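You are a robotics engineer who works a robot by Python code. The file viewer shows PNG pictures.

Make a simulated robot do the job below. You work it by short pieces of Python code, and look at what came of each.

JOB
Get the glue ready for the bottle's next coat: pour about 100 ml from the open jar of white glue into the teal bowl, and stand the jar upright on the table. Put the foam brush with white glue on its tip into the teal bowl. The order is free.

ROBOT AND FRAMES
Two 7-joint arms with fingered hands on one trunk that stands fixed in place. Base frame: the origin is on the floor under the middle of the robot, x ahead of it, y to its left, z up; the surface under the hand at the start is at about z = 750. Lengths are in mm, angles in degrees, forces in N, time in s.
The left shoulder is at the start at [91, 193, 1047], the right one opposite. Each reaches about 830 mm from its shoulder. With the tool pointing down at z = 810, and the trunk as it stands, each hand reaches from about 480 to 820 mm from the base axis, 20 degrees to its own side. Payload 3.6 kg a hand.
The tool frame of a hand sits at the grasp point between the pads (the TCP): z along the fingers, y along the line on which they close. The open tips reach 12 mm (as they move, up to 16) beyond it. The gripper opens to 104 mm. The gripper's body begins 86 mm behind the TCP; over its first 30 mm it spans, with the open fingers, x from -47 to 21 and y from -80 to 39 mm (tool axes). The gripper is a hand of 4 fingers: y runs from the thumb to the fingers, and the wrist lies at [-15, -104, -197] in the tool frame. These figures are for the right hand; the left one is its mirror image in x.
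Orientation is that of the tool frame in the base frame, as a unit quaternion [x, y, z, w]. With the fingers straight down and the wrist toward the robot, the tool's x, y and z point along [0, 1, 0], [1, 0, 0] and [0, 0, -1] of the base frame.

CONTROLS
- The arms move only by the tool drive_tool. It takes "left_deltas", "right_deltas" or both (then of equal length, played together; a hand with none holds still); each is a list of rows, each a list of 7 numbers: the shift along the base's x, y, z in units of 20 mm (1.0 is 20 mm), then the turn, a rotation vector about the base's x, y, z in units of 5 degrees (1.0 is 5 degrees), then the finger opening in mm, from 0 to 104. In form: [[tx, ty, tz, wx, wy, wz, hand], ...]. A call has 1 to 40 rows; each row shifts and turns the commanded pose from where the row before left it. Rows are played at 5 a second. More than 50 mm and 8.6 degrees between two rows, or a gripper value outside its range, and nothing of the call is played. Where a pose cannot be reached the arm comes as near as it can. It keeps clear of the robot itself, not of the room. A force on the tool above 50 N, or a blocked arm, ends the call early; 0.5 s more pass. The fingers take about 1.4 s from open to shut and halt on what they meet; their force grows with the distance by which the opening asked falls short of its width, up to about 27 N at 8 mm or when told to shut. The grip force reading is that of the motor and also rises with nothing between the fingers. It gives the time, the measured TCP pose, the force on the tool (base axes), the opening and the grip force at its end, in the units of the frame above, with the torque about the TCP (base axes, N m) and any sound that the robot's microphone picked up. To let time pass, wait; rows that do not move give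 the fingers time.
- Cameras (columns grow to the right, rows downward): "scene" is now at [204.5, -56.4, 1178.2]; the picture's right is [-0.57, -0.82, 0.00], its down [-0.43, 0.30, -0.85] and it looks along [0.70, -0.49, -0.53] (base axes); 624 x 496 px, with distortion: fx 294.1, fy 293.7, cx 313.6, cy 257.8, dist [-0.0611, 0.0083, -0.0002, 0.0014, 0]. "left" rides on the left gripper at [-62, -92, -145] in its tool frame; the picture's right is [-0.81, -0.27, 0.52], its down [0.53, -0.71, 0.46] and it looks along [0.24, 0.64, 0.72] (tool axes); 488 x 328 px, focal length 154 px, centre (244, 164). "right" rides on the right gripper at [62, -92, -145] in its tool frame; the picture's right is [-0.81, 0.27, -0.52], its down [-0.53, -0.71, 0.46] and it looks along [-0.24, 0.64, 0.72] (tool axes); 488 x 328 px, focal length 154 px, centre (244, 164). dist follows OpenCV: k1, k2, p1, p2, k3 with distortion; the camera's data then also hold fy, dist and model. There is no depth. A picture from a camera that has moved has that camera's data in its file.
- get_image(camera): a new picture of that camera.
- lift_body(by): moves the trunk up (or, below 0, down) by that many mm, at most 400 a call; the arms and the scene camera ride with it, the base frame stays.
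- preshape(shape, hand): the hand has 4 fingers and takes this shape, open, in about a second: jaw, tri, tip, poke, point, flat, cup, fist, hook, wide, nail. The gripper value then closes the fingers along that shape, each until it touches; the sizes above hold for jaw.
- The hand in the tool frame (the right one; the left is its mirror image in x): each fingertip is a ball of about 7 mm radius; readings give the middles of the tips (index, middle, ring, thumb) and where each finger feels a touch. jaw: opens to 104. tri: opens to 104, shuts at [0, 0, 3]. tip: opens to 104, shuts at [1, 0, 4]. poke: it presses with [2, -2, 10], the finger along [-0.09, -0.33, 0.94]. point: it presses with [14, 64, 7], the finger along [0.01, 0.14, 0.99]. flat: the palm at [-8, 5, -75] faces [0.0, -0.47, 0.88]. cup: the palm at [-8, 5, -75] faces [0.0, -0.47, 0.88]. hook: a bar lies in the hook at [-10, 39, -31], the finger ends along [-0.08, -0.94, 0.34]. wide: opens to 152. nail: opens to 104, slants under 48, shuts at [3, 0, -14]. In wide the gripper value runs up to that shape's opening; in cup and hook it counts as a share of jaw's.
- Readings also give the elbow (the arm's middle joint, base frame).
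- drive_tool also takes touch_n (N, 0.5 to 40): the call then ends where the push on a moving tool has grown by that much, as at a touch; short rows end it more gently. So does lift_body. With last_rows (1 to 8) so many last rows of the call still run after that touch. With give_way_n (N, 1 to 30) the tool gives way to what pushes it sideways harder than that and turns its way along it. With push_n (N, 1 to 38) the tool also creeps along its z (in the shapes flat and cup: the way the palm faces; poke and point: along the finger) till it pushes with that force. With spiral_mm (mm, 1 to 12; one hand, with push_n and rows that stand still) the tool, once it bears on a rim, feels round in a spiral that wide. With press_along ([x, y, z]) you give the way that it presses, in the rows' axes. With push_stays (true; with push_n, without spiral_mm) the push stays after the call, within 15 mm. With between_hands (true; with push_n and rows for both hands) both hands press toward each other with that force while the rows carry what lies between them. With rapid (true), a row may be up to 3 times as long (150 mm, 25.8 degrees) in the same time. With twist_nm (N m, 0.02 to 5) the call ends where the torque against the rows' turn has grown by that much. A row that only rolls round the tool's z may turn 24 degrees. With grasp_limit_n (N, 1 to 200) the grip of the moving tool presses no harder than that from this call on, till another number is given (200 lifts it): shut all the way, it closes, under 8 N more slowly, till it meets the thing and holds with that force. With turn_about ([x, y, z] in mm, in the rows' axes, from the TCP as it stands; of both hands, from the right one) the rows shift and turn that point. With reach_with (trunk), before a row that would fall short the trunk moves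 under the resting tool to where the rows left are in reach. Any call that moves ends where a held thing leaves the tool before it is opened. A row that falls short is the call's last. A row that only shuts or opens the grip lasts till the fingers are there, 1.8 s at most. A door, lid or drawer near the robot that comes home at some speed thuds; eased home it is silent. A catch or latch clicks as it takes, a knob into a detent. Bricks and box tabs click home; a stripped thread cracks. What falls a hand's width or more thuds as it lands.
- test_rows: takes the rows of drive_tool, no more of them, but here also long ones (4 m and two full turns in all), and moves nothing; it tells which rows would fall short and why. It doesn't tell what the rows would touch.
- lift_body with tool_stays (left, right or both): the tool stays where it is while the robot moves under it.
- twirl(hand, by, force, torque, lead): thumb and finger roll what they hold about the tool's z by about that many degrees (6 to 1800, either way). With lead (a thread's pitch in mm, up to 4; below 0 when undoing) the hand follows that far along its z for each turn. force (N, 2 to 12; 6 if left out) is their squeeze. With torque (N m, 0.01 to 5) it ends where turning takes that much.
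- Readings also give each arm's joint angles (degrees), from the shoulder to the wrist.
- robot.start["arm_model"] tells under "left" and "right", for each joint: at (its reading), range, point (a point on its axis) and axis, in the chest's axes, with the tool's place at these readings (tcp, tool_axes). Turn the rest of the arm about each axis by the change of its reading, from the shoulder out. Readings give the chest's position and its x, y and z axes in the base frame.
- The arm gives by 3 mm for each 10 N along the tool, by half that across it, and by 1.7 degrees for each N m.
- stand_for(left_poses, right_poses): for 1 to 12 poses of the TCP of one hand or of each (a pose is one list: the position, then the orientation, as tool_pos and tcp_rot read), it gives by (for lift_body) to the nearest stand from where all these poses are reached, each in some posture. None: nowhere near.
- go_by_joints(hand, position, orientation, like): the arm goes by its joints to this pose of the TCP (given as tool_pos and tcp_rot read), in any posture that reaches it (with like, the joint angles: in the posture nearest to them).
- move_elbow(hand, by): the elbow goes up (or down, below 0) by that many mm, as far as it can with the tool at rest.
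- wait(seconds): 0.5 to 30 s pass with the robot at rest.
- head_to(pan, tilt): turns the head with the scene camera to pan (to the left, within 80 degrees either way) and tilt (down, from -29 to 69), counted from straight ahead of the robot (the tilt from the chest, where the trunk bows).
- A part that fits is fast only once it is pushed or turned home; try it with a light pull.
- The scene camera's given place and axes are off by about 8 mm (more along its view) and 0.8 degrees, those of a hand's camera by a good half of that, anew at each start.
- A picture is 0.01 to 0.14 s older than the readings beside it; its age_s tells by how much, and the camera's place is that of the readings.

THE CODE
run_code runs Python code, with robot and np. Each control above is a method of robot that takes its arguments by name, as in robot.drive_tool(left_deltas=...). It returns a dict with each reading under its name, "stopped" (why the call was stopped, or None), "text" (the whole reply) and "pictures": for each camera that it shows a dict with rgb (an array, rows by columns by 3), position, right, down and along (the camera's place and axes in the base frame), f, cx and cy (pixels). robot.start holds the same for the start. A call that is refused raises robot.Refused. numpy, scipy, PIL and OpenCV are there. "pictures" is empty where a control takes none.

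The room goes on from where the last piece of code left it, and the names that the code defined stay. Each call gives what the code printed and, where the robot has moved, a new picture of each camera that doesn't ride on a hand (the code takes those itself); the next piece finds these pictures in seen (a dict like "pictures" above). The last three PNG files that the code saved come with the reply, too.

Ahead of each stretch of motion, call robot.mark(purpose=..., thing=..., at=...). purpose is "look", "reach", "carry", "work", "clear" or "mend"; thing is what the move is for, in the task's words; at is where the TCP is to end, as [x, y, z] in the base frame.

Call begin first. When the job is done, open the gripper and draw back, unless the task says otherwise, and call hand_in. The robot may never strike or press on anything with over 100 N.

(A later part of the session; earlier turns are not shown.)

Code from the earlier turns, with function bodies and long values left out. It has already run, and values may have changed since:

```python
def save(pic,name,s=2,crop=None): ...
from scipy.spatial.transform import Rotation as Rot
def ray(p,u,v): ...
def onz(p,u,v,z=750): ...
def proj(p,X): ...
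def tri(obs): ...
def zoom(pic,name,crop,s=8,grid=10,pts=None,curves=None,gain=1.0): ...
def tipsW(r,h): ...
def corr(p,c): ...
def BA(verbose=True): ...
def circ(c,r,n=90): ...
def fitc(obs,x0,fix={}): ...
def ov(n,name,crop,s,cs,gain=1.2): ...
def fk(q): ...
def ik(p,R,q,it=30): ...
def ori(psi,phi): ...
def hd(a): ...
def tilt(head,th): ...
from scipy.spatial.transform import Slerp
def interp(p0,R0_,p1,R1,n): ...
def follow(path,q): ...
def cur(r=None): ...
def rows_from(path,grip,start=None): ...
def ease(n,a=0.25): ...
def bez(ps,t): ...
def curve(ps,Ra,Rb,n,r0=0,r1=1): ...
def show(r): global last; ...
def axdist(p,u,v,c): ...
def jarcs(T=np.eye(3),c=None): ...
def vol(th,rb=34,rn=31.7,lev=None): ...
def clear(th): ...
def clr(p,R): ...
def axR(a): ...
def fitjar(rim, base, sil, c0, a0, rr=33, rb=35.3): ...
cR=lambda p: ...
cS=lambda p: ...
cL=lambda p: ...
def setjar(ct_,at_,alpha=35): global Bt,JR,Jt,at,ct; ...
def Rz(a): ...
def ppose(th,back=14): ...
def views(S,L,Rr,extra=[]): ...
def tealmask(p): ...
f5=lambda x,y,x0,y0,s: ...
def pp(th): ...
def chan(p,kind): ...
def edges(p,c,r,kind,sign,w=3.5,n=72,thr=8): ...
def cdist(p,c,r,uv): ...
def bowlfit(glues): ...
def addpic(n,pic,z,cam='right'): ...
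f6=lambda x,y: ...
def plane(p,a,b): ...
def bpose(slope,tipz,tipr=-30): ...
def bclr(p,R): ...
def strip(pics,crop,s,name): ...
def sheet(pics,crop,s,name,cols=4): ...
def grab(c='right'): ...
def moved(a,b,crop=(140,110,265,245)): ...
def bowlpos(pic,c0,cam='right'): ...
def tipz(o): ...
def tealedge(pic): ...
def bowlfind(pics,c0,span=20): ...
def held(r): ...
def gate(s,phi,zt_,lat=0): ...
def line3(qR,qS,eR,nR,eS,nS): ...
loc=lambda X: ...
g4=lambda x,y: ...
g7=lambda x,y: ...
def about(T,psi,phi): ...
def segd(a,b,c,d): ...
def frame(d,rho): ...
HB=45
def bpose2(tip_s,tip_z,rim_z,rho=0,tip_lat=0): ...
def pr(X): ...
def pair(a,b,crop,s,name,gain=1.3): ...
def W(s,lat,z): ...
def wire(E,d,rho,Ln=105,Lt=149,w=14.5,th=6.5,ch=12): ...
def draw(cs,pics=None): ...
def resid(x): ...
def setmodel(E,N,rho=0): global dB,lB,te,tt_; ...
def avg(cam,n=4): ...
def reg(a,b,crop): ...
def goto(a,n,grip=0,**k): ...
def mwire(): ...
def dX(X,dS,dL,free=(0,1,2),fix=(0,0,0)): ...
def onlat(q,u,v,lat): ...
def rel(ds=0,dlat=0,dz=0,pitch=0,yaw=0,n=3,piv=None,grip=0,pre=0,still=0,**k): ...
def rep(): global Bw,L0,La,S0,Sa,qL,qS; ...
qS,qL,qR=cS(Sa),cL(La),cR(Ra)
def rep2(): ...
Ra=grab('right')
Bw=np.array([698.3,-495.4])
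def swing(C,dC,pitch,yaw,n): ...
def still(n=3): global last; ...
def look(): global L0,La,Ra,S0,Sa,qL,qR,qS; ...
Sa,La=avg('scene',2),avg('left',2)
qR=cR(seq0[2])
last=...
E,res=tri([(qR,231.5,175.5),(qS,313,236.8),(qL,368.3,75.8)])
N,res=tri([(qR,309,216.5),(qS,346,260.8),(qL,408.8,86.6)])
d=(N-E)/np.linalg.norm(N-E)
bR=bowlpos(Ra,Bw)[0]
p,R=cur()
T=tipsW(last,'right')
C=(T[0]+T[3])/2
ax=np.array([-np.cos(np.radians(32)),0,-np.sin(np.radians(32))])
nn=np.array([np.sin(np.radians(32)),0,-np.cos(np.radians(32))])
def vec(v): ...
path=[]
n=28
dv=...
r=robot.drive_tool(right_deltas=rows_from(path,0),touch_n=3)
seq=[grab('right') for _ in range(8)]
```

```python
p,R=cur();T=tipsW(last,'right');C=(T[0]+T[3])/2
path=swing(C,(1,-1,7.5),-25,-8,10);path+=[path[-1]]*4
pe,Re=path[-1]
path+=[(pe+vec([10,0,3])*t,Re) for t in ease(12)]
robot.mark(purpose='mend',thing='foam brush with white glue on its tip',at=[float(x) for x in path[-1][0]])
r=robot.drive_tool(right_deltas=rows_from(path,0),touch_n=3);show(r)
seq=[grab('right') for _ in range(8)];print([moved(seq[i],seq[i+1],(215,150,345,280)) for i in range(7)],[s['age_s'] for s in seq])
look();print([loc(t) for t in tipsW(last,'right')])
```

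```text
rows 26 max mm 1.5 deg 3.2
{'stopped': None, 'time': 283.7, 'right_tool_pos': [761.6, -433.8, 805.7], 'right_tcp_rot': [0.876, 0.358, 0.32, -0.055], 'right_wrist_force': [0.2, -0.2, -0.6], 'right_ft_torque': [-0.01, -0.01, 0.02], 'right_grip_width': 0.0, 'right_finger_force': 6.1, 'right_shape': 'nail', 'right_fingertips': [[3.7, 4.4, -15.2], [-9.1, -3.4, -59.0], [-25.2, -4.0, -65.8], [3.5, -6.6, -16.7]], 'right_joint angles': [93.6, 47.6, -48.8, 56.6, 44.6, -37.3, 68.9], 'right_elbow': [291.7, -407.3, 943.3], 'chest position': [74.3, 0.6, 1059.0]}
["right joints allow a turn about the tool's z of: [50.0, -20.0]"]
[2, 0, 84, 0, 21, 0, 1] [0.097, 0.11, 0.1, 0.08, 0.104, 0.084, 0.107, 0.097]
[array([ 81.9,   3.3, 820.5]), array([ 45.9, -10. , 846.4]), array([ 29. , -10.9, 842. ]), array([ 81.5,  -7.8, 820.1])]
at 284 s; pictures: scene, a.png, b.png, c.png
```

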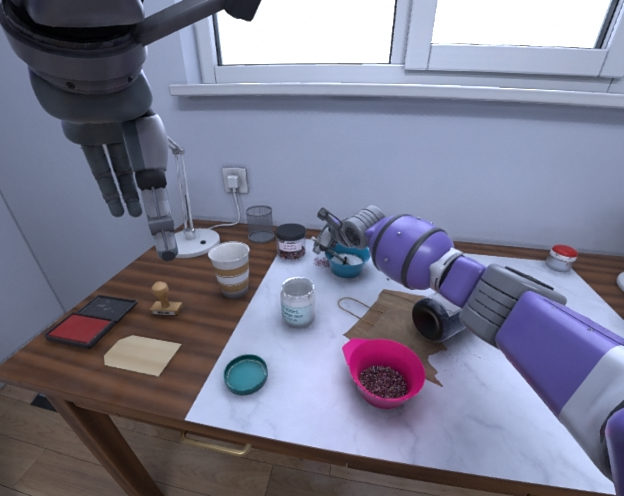

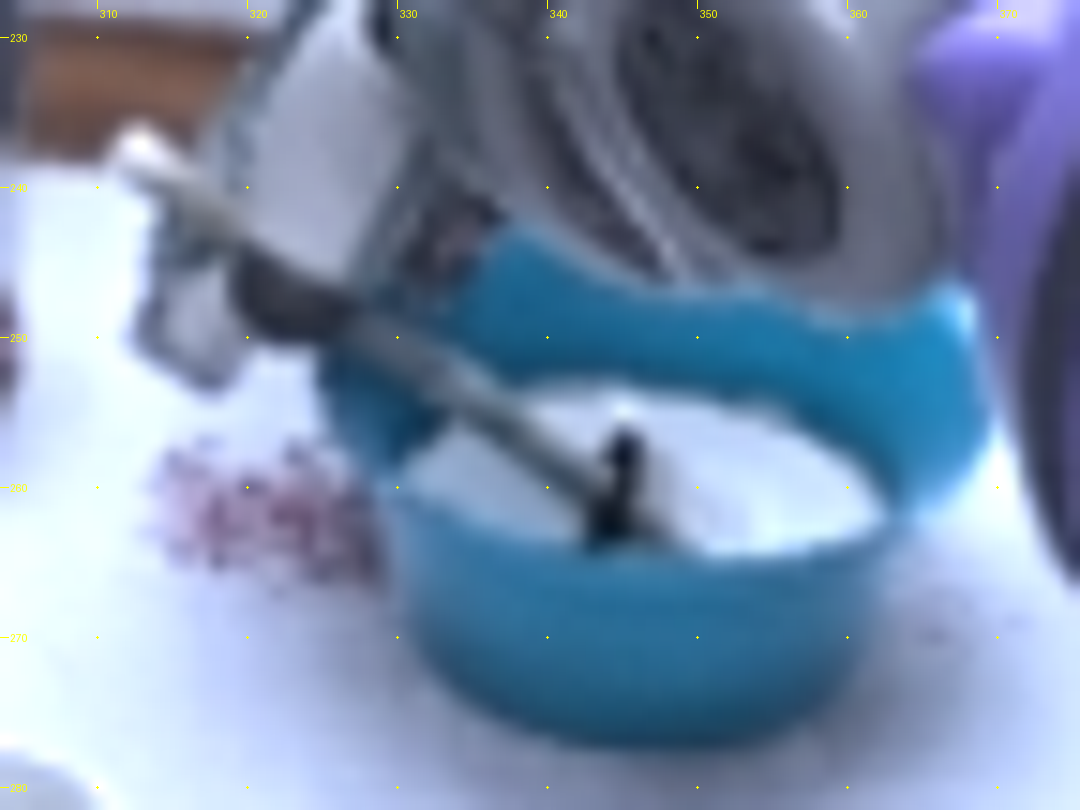

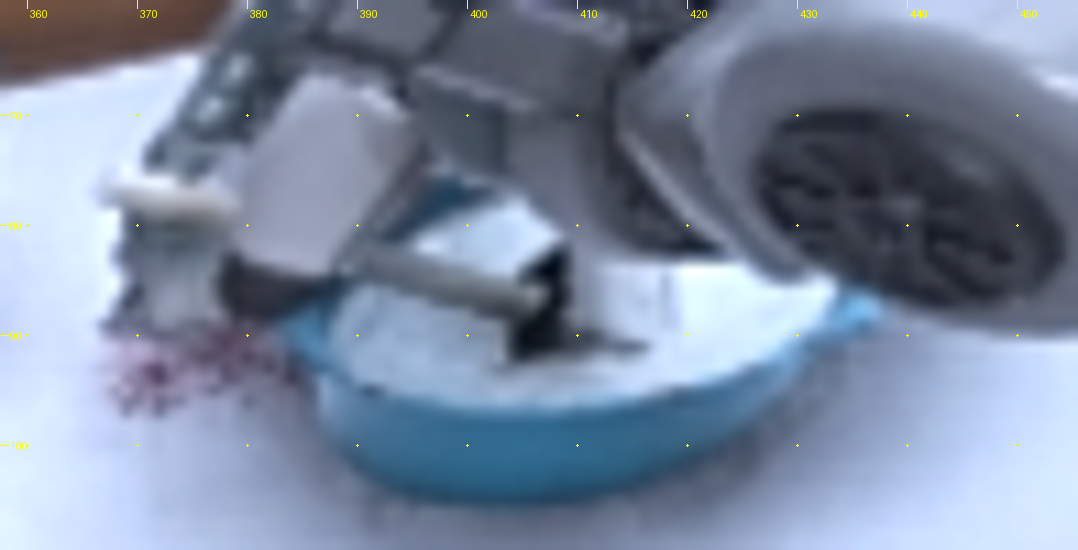

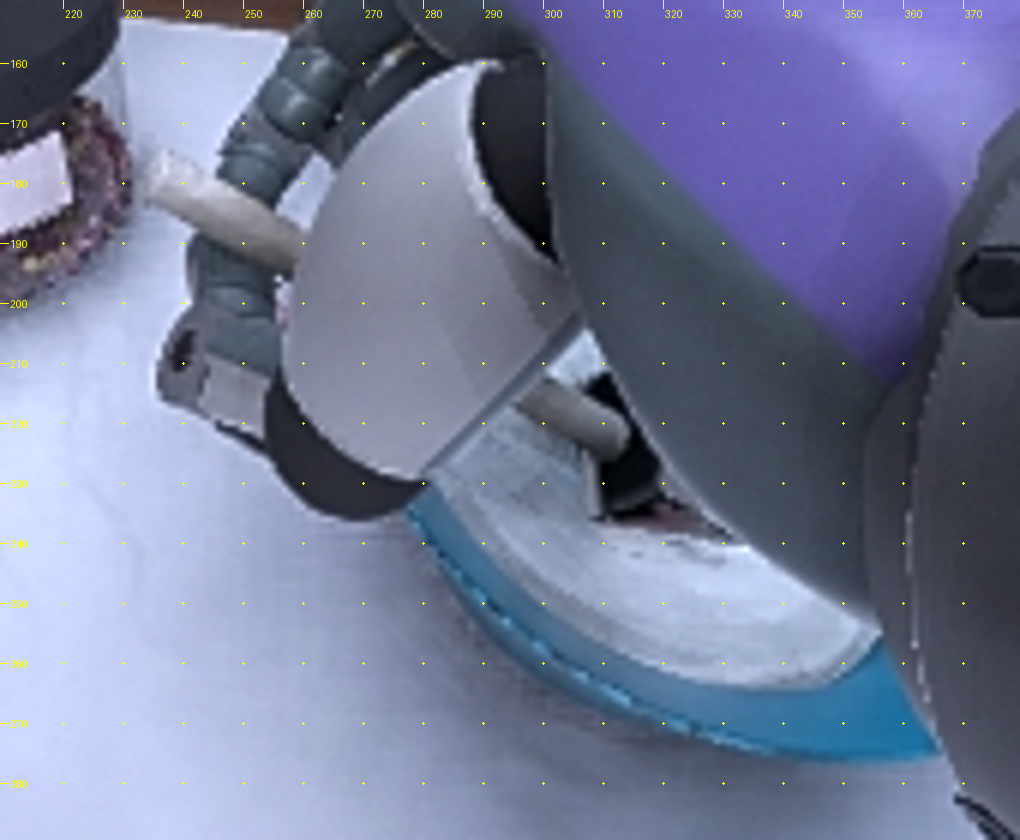

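```python
p,R=cur();T=tipsW(last,'right');C=(T[0]+T[3])/2;Ct=R.T@(C-p)
R1=ori(50,76);sl=Slerp([0,1],Rot.from_matrix([R,R1]))
print(np.degrees(Rot.from_matrix(R1@R.T).as_rotvec())@np.stack([hd(HB),hd(HB-90),[0,0,1]],1))
path=[]
for t in ease(24):
    Q=sl(t).as_matrix();path.append((C+vec([2.5,0,2.5])*t-Q@Ct,Q))
robot.mark(purpose='mend',thing='foam brush with white glue on its tip',at=[float(x) for x in path[-1][0]])
r=robot.drive_tool(right_deltas=rows_from(path,0),touch_n=3);show(r)
seq=[grab('right') for _ in range(8)];print([moved(seq[i],seq[i+1],(215,150,345,280)) for i in range(7)],[s['age_s'] for s in seq])
look();print([loc(t) for t in tipsW(last,'right')])
```

```text
[  7.13783431 -23.31140957   6.44541559]
Traceback (most recent call last):
  File "code117", line 6, in <module>
    Q=sl(t).as_matrix();path.append((C+vec([2.5,0,2.5])*t-Q@Ct,Q))
      ~~^^^
ValueError: Interpolation times must be within the range [0, 1], both inclusive.
at 284 s; pictures: none, as the robot has not moved
```

```python
path=swing(C,(2.5,0,2.5),24,5,24)
robot.mark(purpose='mend',thing='foam brush with white glue on its tip',at=[float(x) for x in path[-1][0]])
r=robot.drive_tool(right_deltas=rows_from(path,0),touch_n=3);show(r)
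seq=[grab('right') for _ in range(8)];print([moved(seq[i],seq[i+1],(215,150,345,280)) for i in range(7)],[s['age_s'] for s in seq])
look();print([loc(t) for t in tipsW(last,'right')])
```

```text
rows 24 max mm 0.2 deg 1.3
{'stopped': None, 'time': 289.6, 'right_tool_pos': [760.3, -435.6, 807.8], 'right_tcp_rot': [0.894, 0.427, 0.132, 0.018], 'right_wrist_force': [-0.8, 0.0, 0.1], 'right_ft_torque': [0.01, 0.02, -0.03], 'right_grip_width': 0.0, 'right_finger_force': 5.9, 'right_shape': 'nail', 'right_fingertips': [[3.7, 4.4, -15.2], [-9.1, -3.4, -59.0], [-25.2, -4.0, -65.8], [3.5, -6.6, -16.7]], 'right_joint angles': [104.9, 40.4, -56.3, 47.1, 40.4, -52.6, 52.5], 'right_elbow': [330.7, -378.2, 973.6], 'chest position': [74.3, 0.6, 1059.0]}
["right joints allow a turn about the tool's z of: [30.0, -30.0]"]
[0, 0, 0, 0, 0, 0, 0] [0.089, 0.089, 0.089, 0.089, 0.089, 0.089, 0.089, 0.089]
[array([ 86.5,   3.6, 823.9]), array([ 63.2,  -7.8, 862.2]), array([ 45.9,  -7.3, 865.1]), array([ 85. ,  -7.4, 823.7])]
at 290 s; pictures: scene, a.png, b.png, c.png
```

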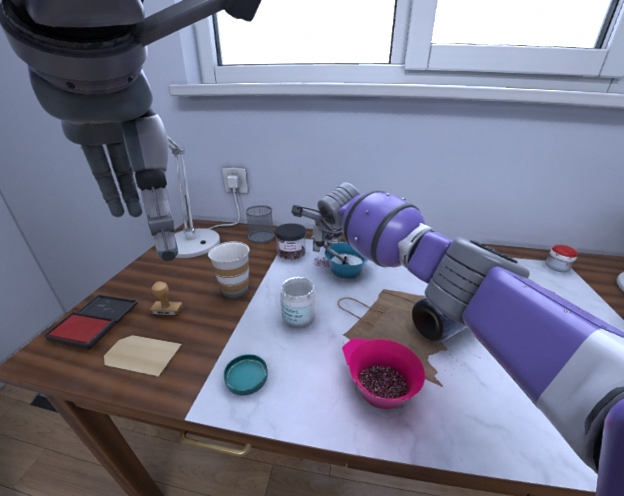

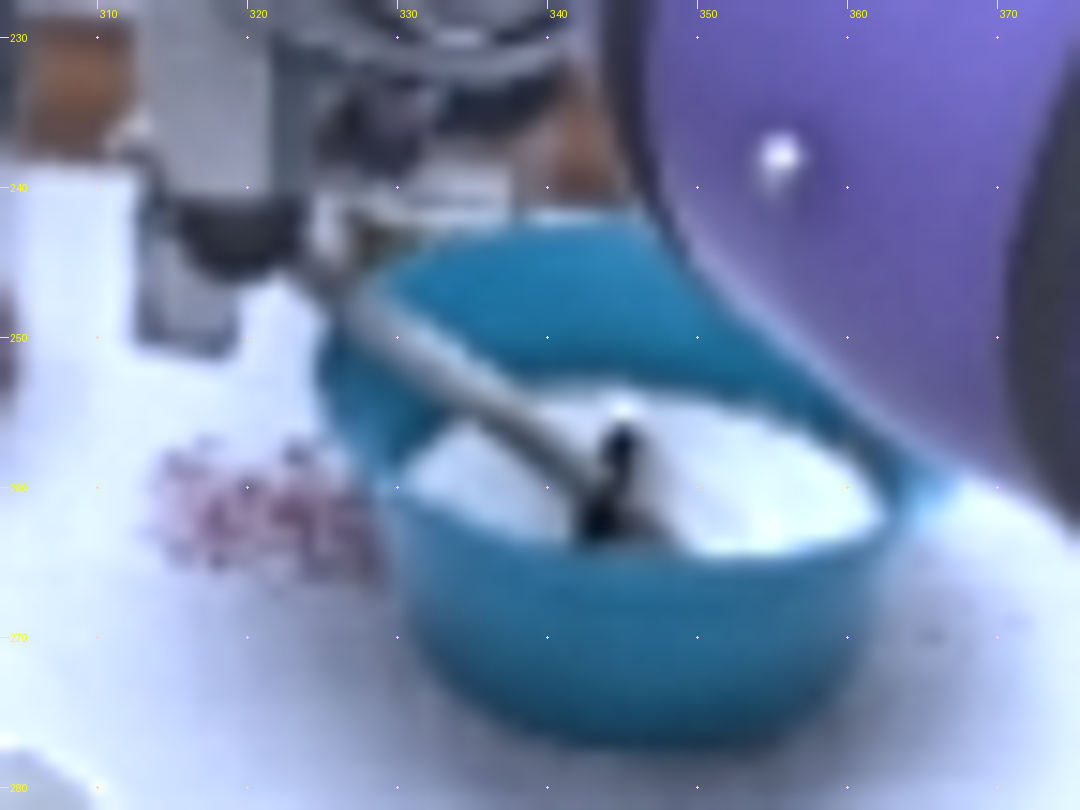

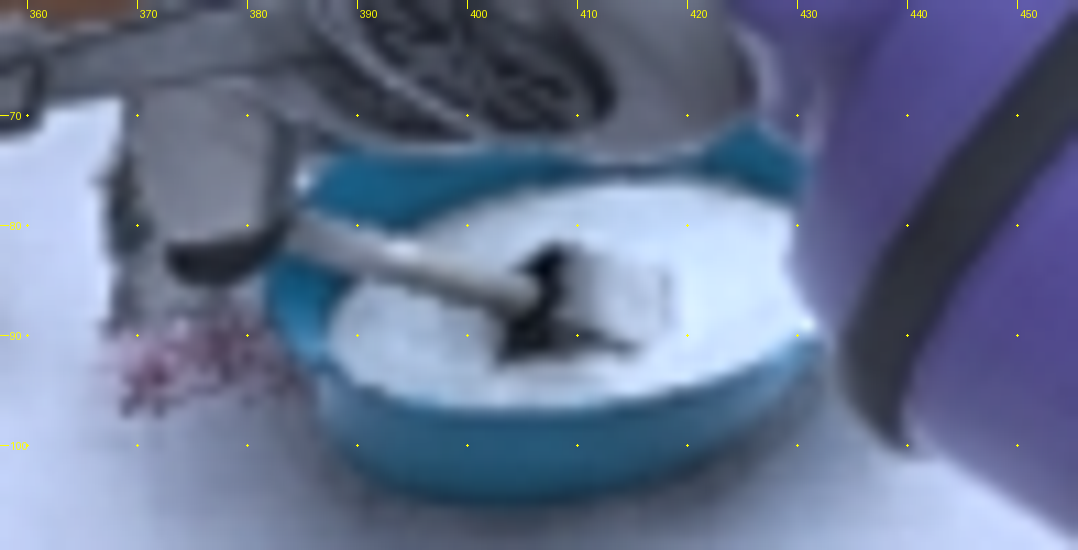

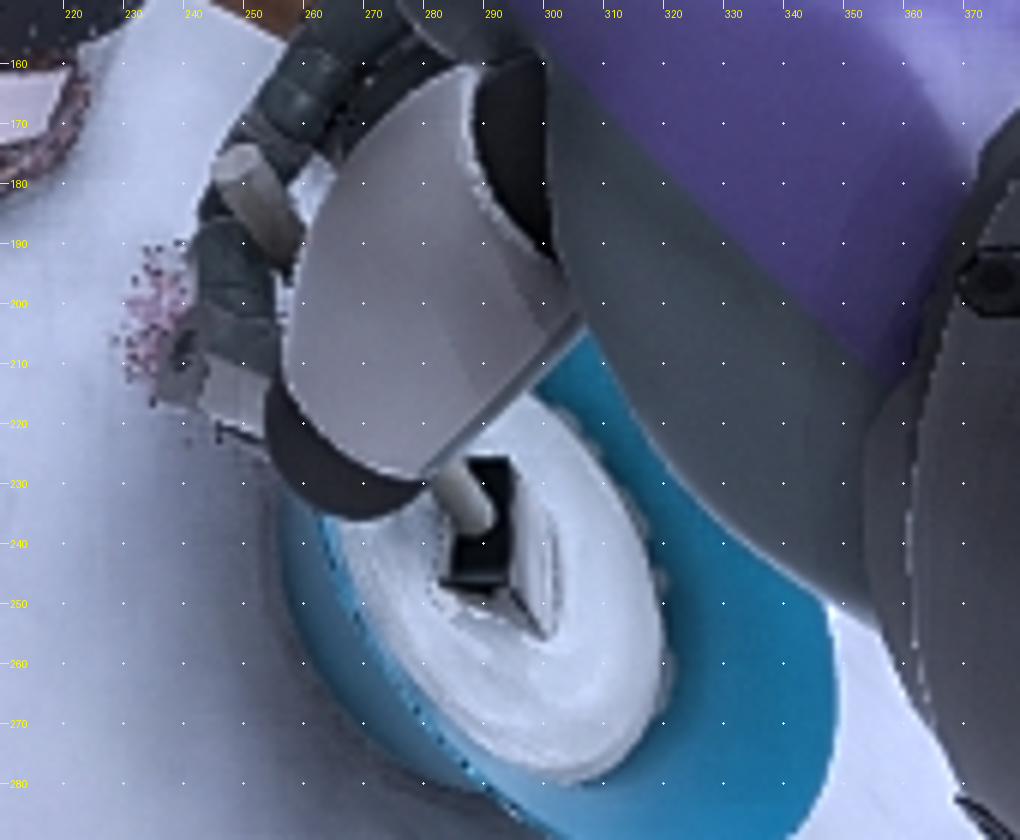

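```python
N0,res=tri([(qR,289,236),(qS,343.7,260.5),(qL,405.8,86.8)]);E0,res2=tri([(qR,249,176.5),(qS,311.3,236.2),(qL,366,76)]);print(loc(N0),loc(E0),res,res2)
p,R=cur();T=tipsW(last,'right');C=(T[0]+T[3])/2
path=swing(C,(3.3,0,2.3),-29,-4,16)
pe,Re=path[-1];Ce=C+vec([3.3,0,2.3])
for t in ease(12):
    Q=Rot.from_rotvec(hd(HB-90)*np.radians(2*t)).as_matrix()
    path.append((Ce+vec([9,0,3.5])*t+Q@(pe-Ce),Q@Re))
print(robot.test_rows(right_deltas=rows_from(path,0))['text'][:200])
robot.mark(purpose='mend',thing='foam brush with white glue on its tip',at=[float(x) for x in path[-1][0]])
r=robot.drive_tool(right_deltas=rows_from(path,0),touch_n=3);show(r)
seq=[grab('right') for _ in range(8)];print([moved(seq[i],seq[i+1],(215,150,345,280)) for i in range(7)],[s['age_s'] for s in seq])
look();print([loc(t) for t in tipsW(last,'right')])
```

```text
[  7.1  -4.5 781.4] [ 93.1 -11.5 847. ] [array([-0.7, -0.4]), array([ 0.1, -0.7]), array([0.3, 0.7])] [array([-2.3,  0.3]), array([ 0. , -0.3]), array([ 0.9, -0.4])]
rows 28 max mm 1.1 deg 2.3
every row is in reach
right fingertips at the last pose, as now bent (base frame): [[770.0, -428.0, 829.0], [733.0, -446.0, 850.0], [721.0, -457.0, 842.0], [762.0, -421.0, 827.0]]
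rows 28 max mm 1.1 deg 2.3
{'stopped': None, 'time': 295.6, 'right_tool_pos': [774.1, -421.2, 815.0], 'right_tcp_rot': [0.853, 0.354, 0.378, -0.06], 'right_wrist_force': [0.3, -0.3, -0.3], 'right_ft_torque': [-0.02, 0.0, 0.0], 'right_grip_width': 0.0, 'right_finger_force': 6.1, 'right_shape': 'nail', 'right_fingertips': [[3.7, 4.4, -15.2], [-9.4, -1.8, -58.6], [-25.2, -4.0, -65.8], [3.5, -6.6, -16.7]], 'right_touch': [None, [-10.0, -1.6, -32.4], None, None], 'right_joint angles': [91.1, 46.4, -46.2, 56.4, 42.6, -30.3, 72.3], 'right_elbow': [291.5, -405.8, 934.7], 'chest position': [73.9, 0.3, 1059.9]}
["right joints allow a turn about the tool's z of: [60.0, -10.0]"]
[0, 0, 0, 0, 0, 0, 0] [0.099, 0.099, 0.099, 0.099, 0.099, 0.099, 0.099, 0.099]
[array([ 98. ,   2.7, 829. ]), array([ 59.1,  -9.6, 849.7]), array([ 42.8, -11.9, 843.5]), array([ 97.5,  -8.3, 828.1])]
at 296 s; pictures: scene, a.png, b.png, c.png
```

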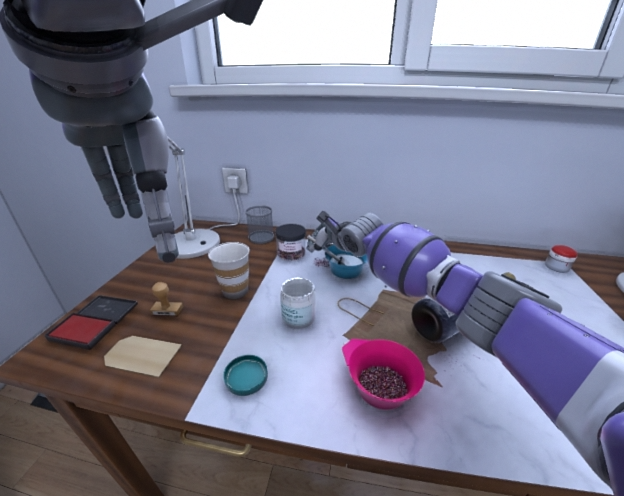

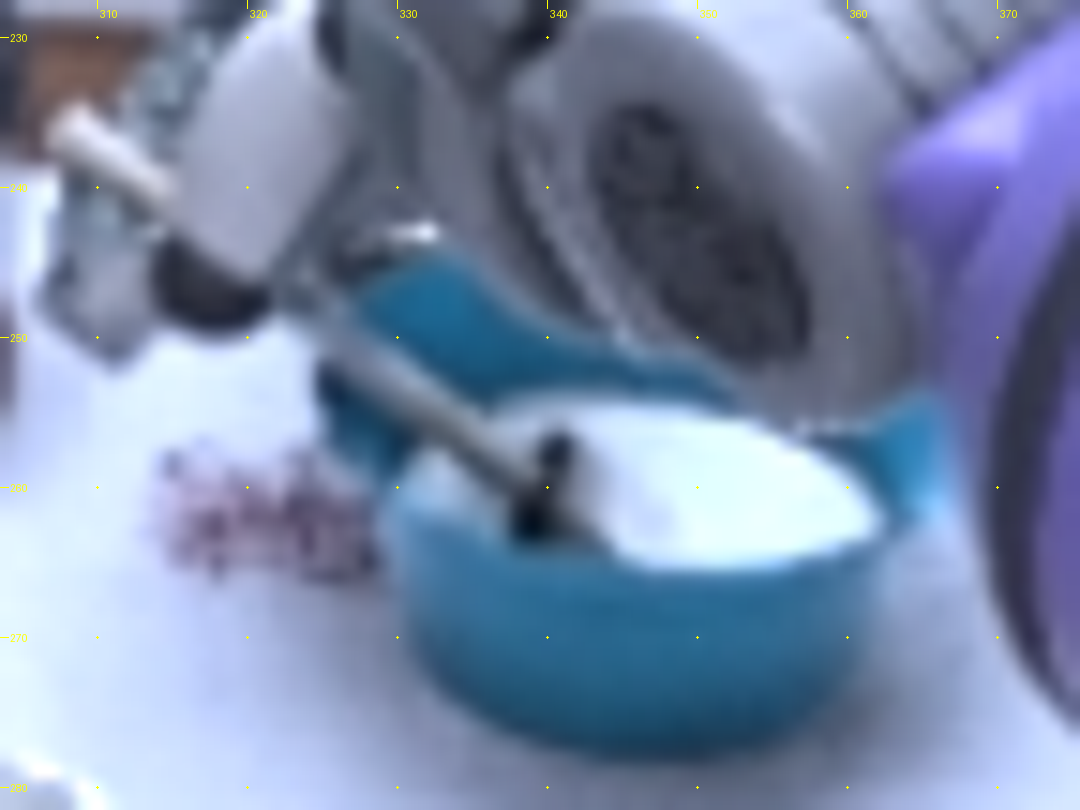

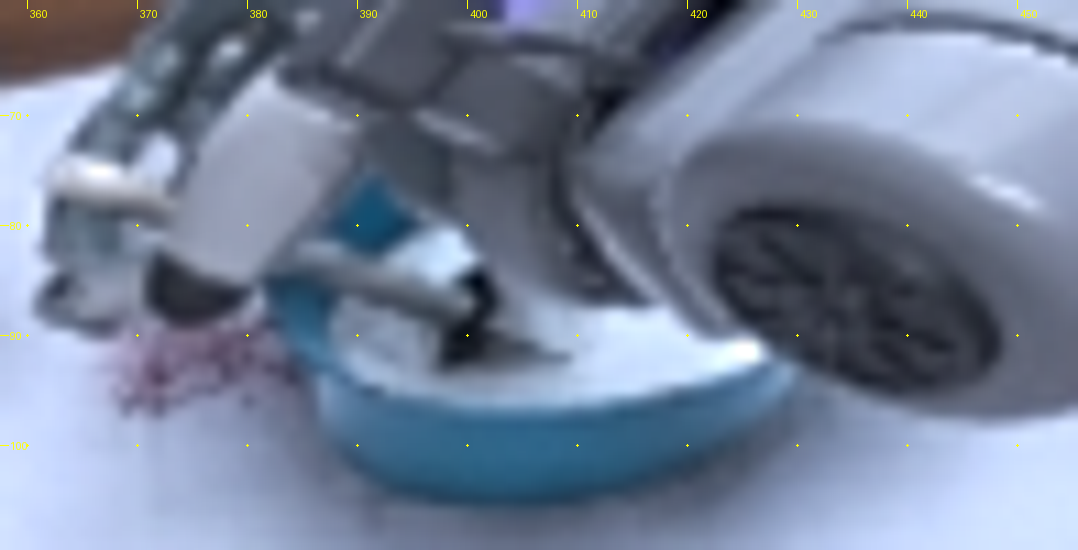

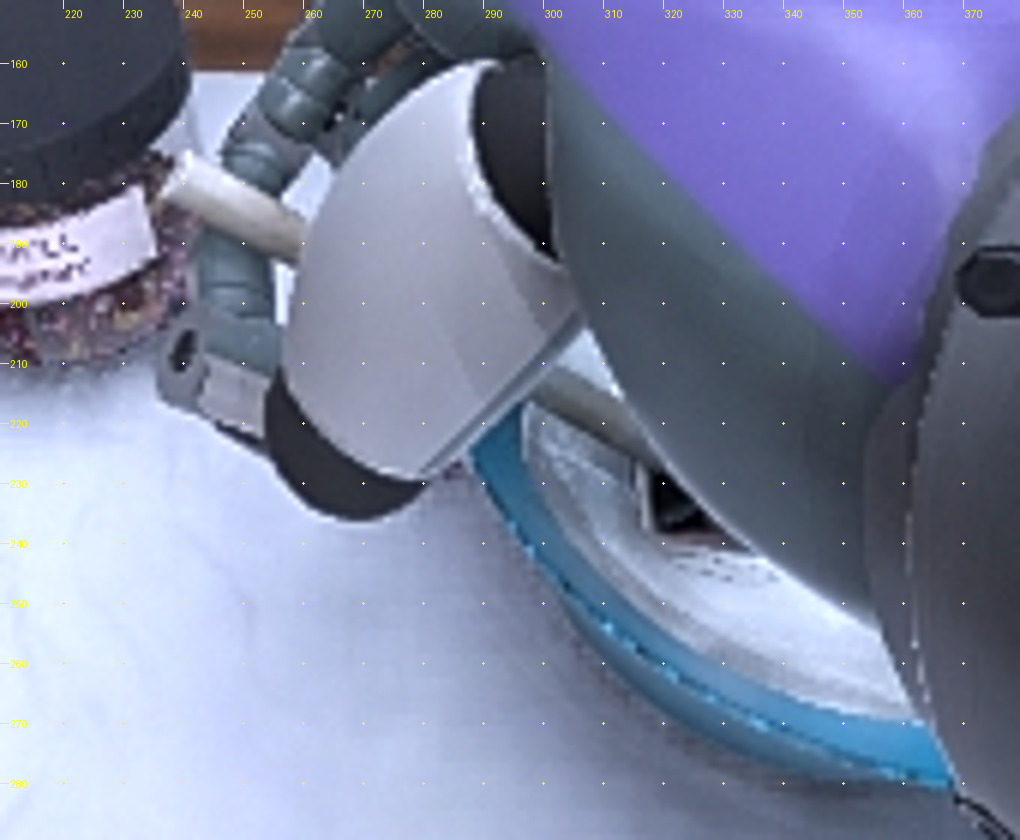

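```python
N0,res=tri([(qR,317,228),(qS,339.6,260.7),(qL,400.2,87.5)]);E0,res2=tri([(qR,238,179),(qS,307,236.2),(qL,362,75.5)]);print(loc(N0),loc(E0),res,res2)
p,R=cur();T=tipsW(last,'right');C=(T[0]+T[3])/2
path=swing(C,(-2.2,0,-1.3),29,5,28)
robot.mark(purpose='mend',thing='foam brush with white glue on its tip',at=[float(x) for x in path[-1][0]])
r=robot.drive_tool(right_deltas=rows_from(path,0),touch_n=3);show(r)
seq=[grab('right') for _ in range(8)];print([moved(seq[i],seq[i+1],(215,150,345,280)) for i in range(7)],[s['age_s'] for s in seq])
look();print([loc(t) for t in tipsW(last,'right')])
```

```text
[ 19.3  -9.  783. ] [104.8  -4.5 843. ] [array([ 2.1, -2.3]), array([-0.7, -0.5]), array([-0.5,  1.5])] [array([-0.5, -1.1]), array([ 0.3, -0. ]), array([-0.1,  0.5])]
rows 28 max mm 0.5 deg 1.3
{'stopped': None, 'time': 301.7, 'right_tool_pos': [768.2, -427.6, 809.5], 'right_tcp_rot': [0.884, 0.439, 0.158, 0.024], 'right_wrist_force': [-0.1, -0.1, 0.8], 'right_ft_torque': [-0.03, 0.01, 0.02], 'right_grip_width': 0.0, 'right_finger_force': 6.3, 'right_shape': 'nail', 'right_fingertips': [[3.7, 4.4, -15.2], [-9.3, -2.4, -58.2], [-25.2, -4.0, -65.8], [3.5, -6.6, -16.7]], 'right_joint angles': [103.7, 40.6, -55.4, 48.1, 40.0, -49.3, 52.8], 'right_elbow': [329.8, -376.2, 970.8], 'chest position': [73.9, 0.3, 1059.9]}
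["right joints allow a turn about the tool's z of: [30.0, -30.0]"]
[0, 0, 0, 0, 0, 0, 0] [0.109, 0.109, 0.109, 0.109, 0.109, 0.109, 0.109, 0.109]
[array([ 97.1,   3. , 825.7]), array([ 71.9,  -7.8, 861.9]), array([ 54.4,  -8. , 864.7]), array([ 95.3,  -7.9, 825.1])]
at 302 s; pictures: scene, a.png, b.png, c.png
```

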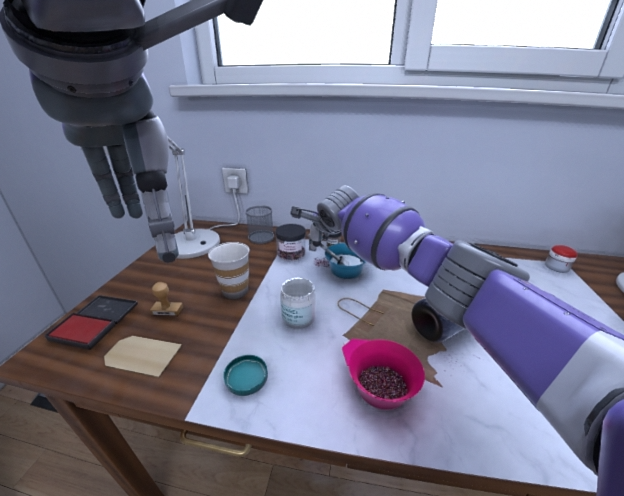

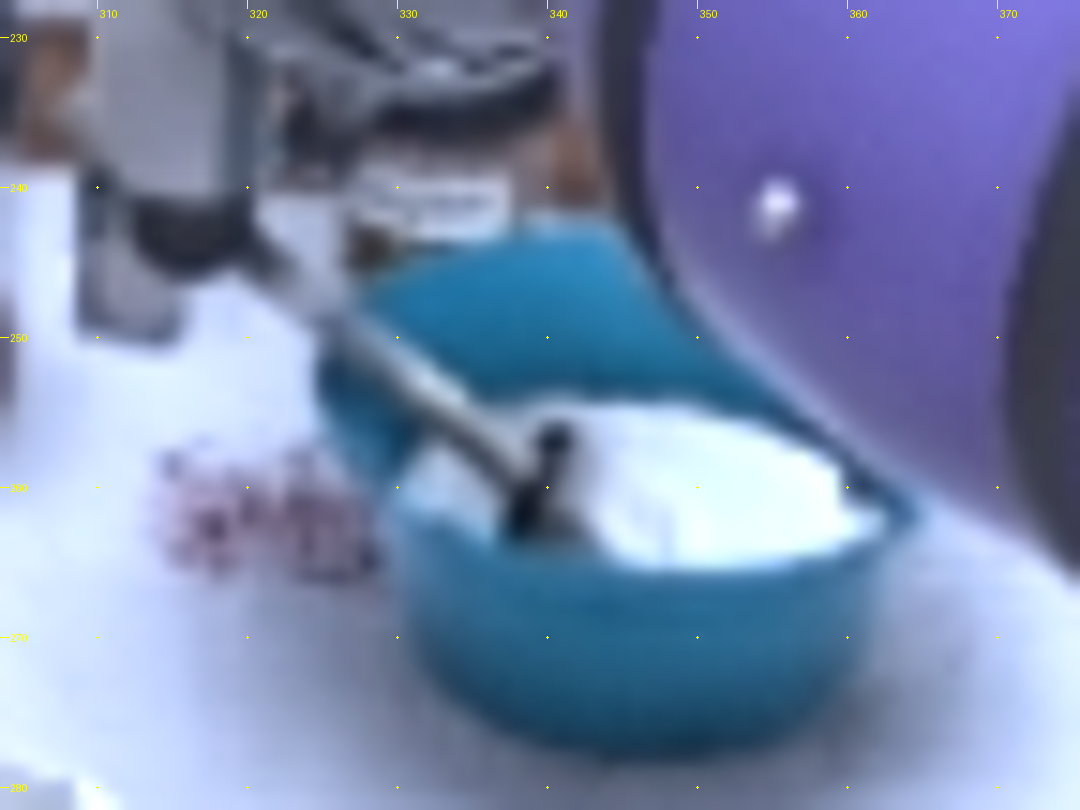

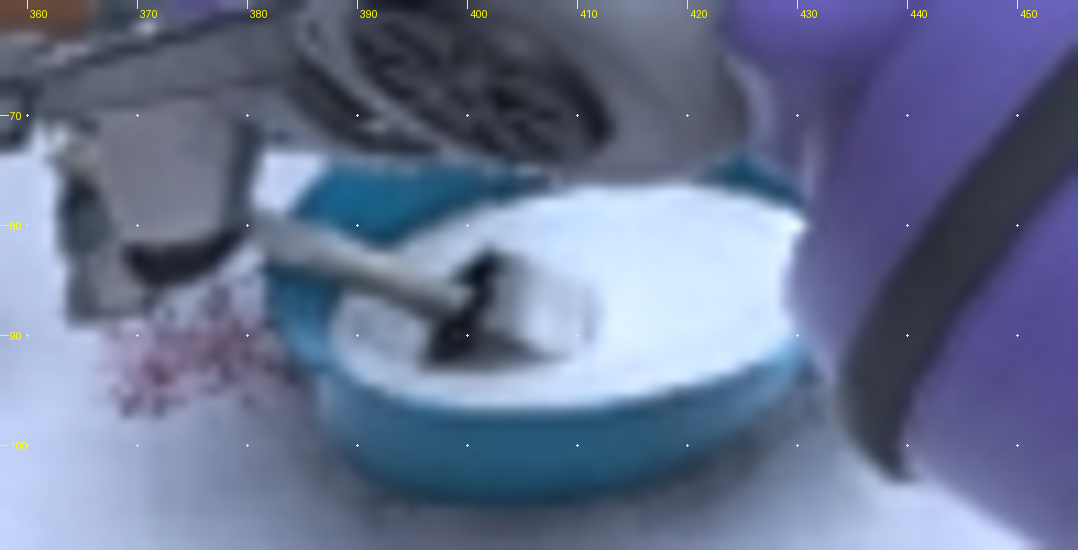

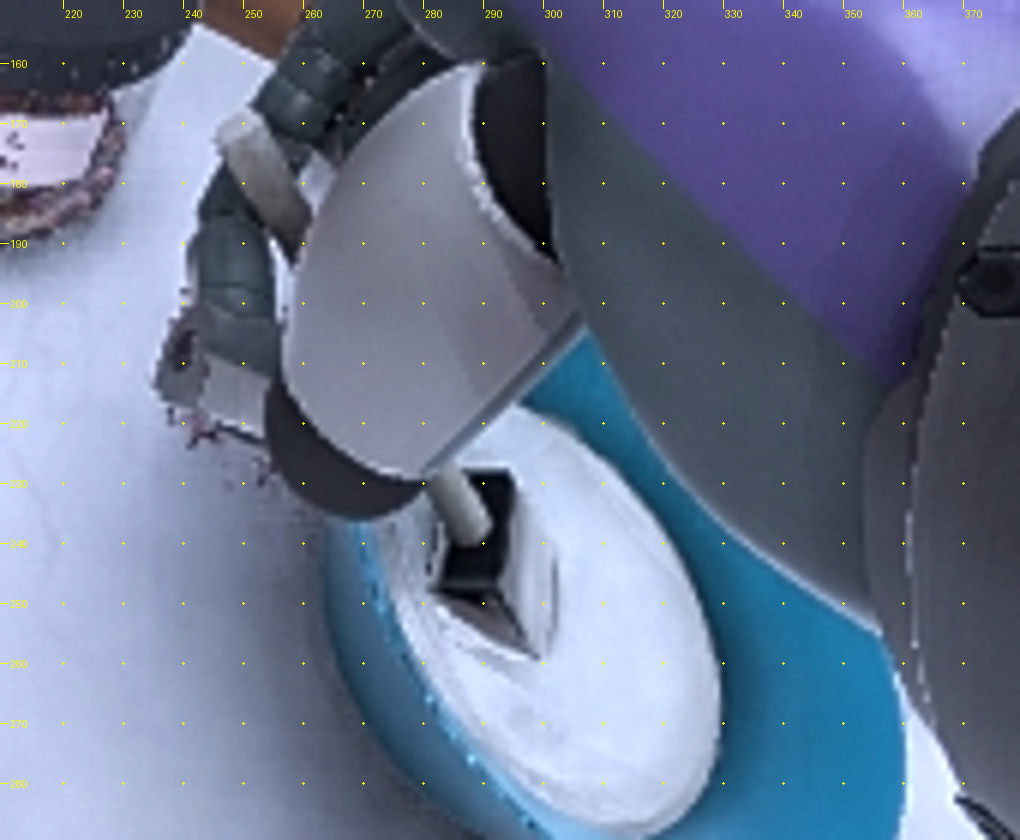

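```python
N0,res=tri([(qR,288.5,238),(qS,339.3,260.3),(qL,400,87.8)]);E0,res2=tri([(qR,249,171.5),(qS,307.8,234.7),(qL,362.5,73.8)]);d=(N0-E0)/np.linalg.norm(N0-E0)
print(loc(N0),loc(E0),res,res2,'slant',np.degrees(np.arcsin(-d[2])),[loc(E0+t*d) for t in (20,50,60)])
p,R=cur();T=tipsW(last,'right');C=(T[0]+T[3])/2
path=swing(C,(3.0,0,-4.0),0,0,14)
robot.mark(purpose='mend',thing='foam brush with white glue on its tip',at=[float(x) for x in path[-1][0]])
r=robot.drive_tool(right_deltas=rows_from(path,0));show(r)
Rb=Ra
seq=[grab('right') for _ in range(8)];print([moved(seq[i],seq[i+1],(215,150,345,280)) for i in range(7)],[s['age_s'] for s in seq])
look();print([loc(t) for t in tipsW(last,'right')])
```

```text
[ 18.6  -2.  779.4] [103.8   0.8 845.4] [array([-0.3, -0.2]), array([ 0.1, -0.3]), array([0. , 0.3])] [array([-1.1,  0. ]), array([ 0.3, -0.2]), array([0.2, 0. ])] slant 37.75326002577862 [array([ 88. ,   0.3, 833.2]), array([ 64.3,  -0.5, 814.8]), array([ 56.4,  -0.7, 808.7])]
rows 14 max mm 0.4 deg 0.0
{'stopped': None, 'time': 304.6, 'right_tool_pos': [769.5, -426.3, 806.8], 'right_tcp_rot': [0.884, 0.439, 0.158, 0.024], 'right_wrist_force': [0.0, 0.6, -0.5], 'right_ft_torque': [0.03, 0.04, 0.02], 'right_grip_width': 0.0, 'right_finger_force': 6.5, 'right_shape': 'nail', 'right_fingertips': [[3.7, 4.4, -15.2], [-9.3, -2.4, -58.2], [-25.2, -4.0, -65.8], [3.5, -6.6, -16.7]], 'right_joint angles': [103.6, 39.9, -55.3, 47.2, 39.7, -48.8, 52.8], 'right_elbow': [334.2, -374.7, 972.6], 'chest position': [74.0, 0.3, 1059.9]}
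["right joints allow a turn about the tool's z of: [30.0, -30.0]"]
[523, 944, 396, 269, 130, 58, 134] [0.11, 0.091, 0.091, 0.081, 0.094, 0.085, 0.098, 0.098]
[array([ 99.,   3., 823.]), array([ 73.7,  -7.8, 859.2]), array([ 56.3,  -8. , 862. ]), array([ 97.1,  -7.9, 822.4])]
at 306 s; pictures: scene, a.png, b.png, c.png
```

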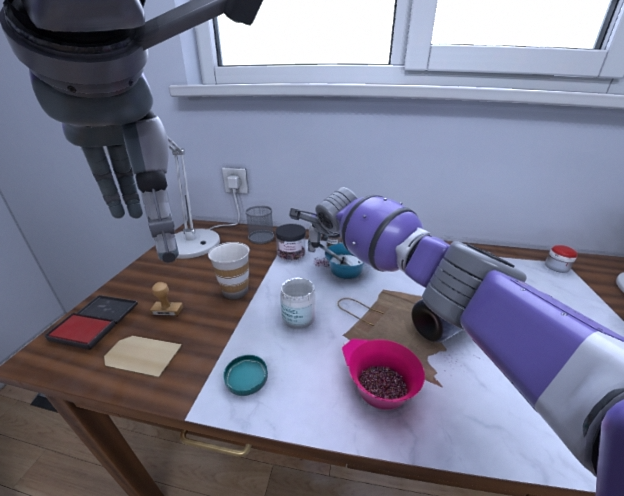

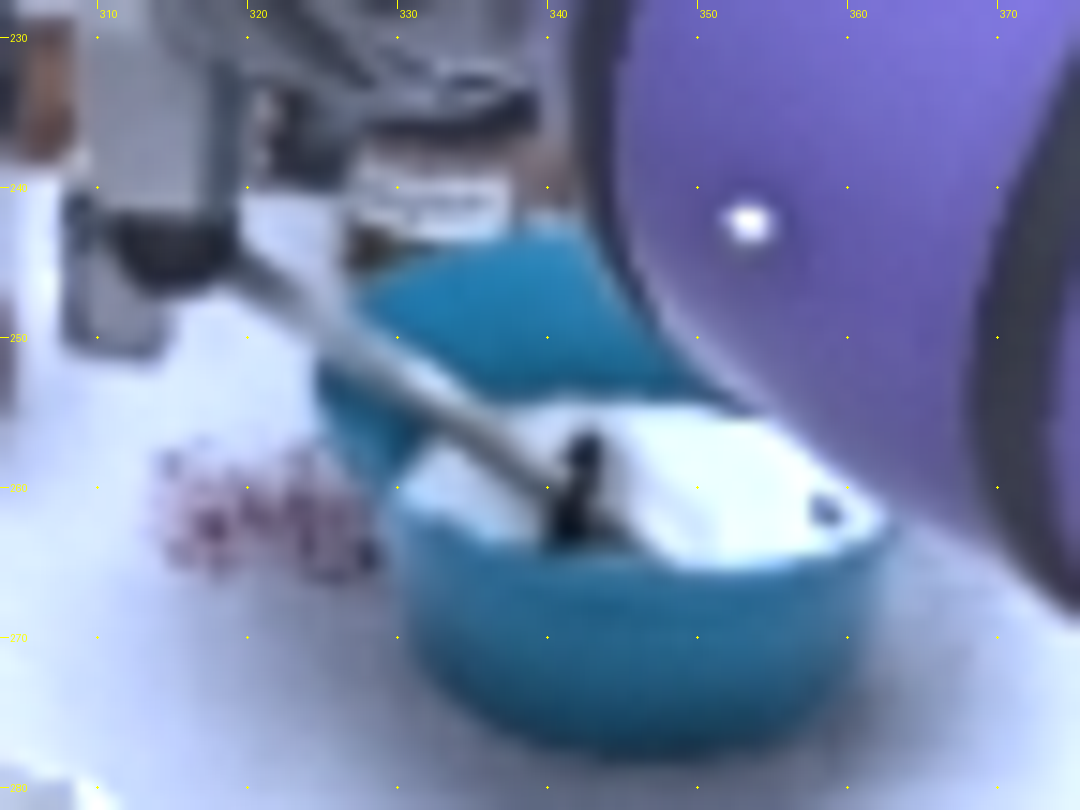

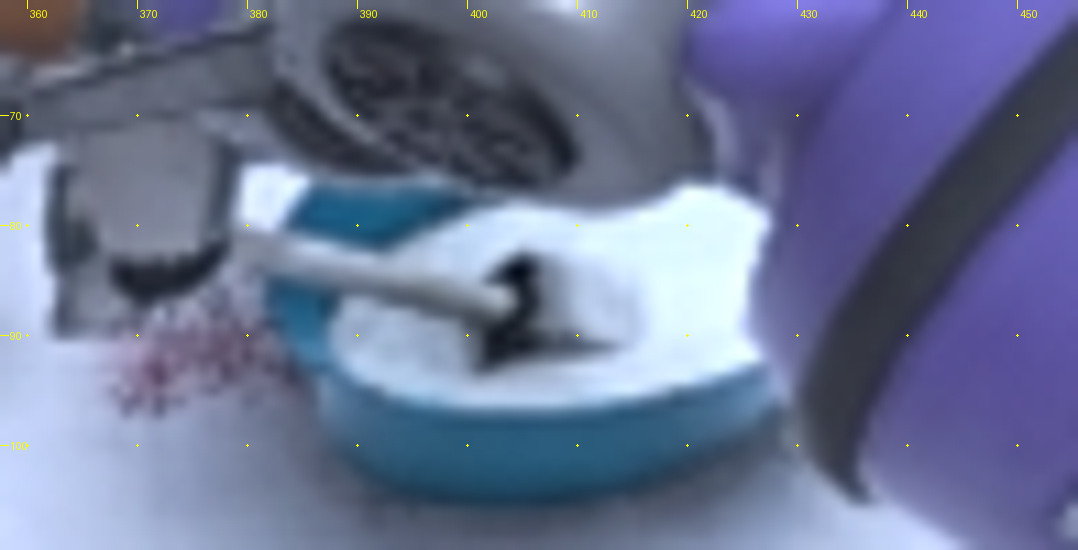

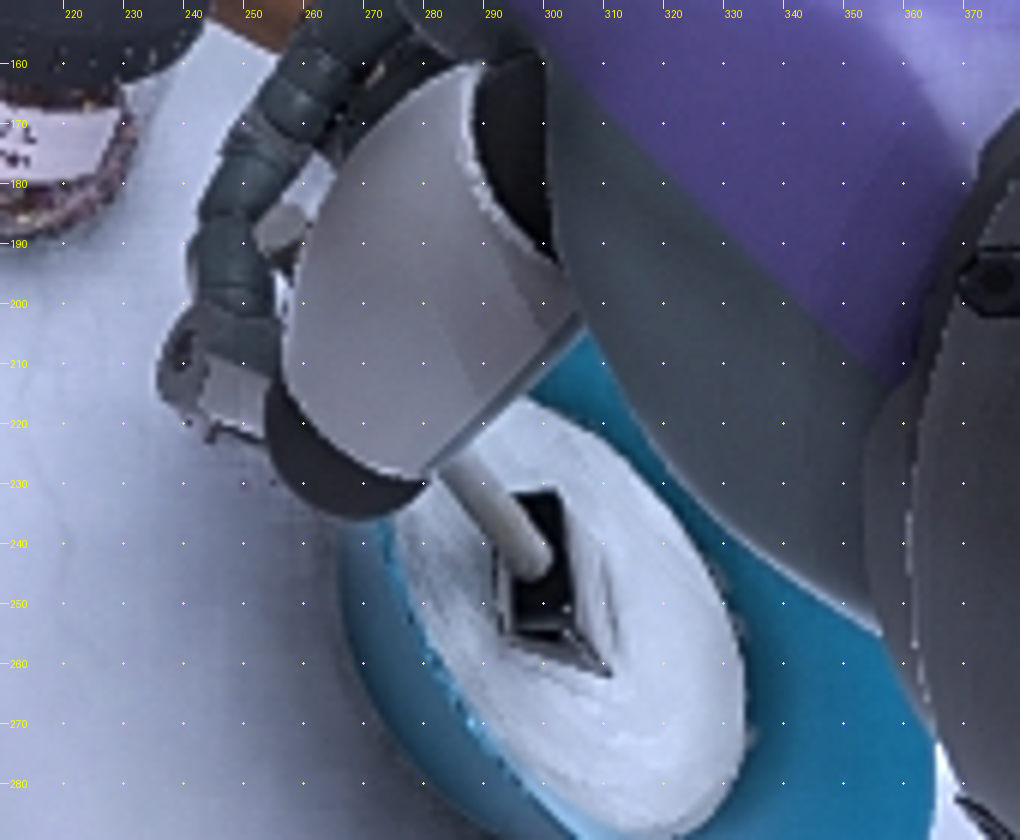

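```python
seqA=seq+[Ra]
seq=[];sS=[]
for k in range(3):
    last=robot.wait(seconds=0.5);print(last['time'],last.get('right_touch'),last['right_mean force'])
    seq+=[grab('right') for _ in range(4)];sS+=[grab('scene')]
al=seqA+seq
print([moved(al[i],al[i+1],(215,150,345,280)) for i in range(len(al)-1)])
sheet(al,(225,150,335,280),2,'c.png',cols=7);sheet(sS,(304,228,376,282),6,'b.png',cols=3)
```

```text
308.7 None [-0.06, 0.14, -0.06]
309.7 None [0.05, 0.2, 0.65]
310.9 None [-0.06, -0.43, 0.06]
[523, 944, 396, 269, 130, 58, 134, 836, 939, 293, 136, 133, 174, 940, 408, 1224, 1308, 703, 1022, 1147]
at 311 s; pictures: scene, c.png, b.png
```

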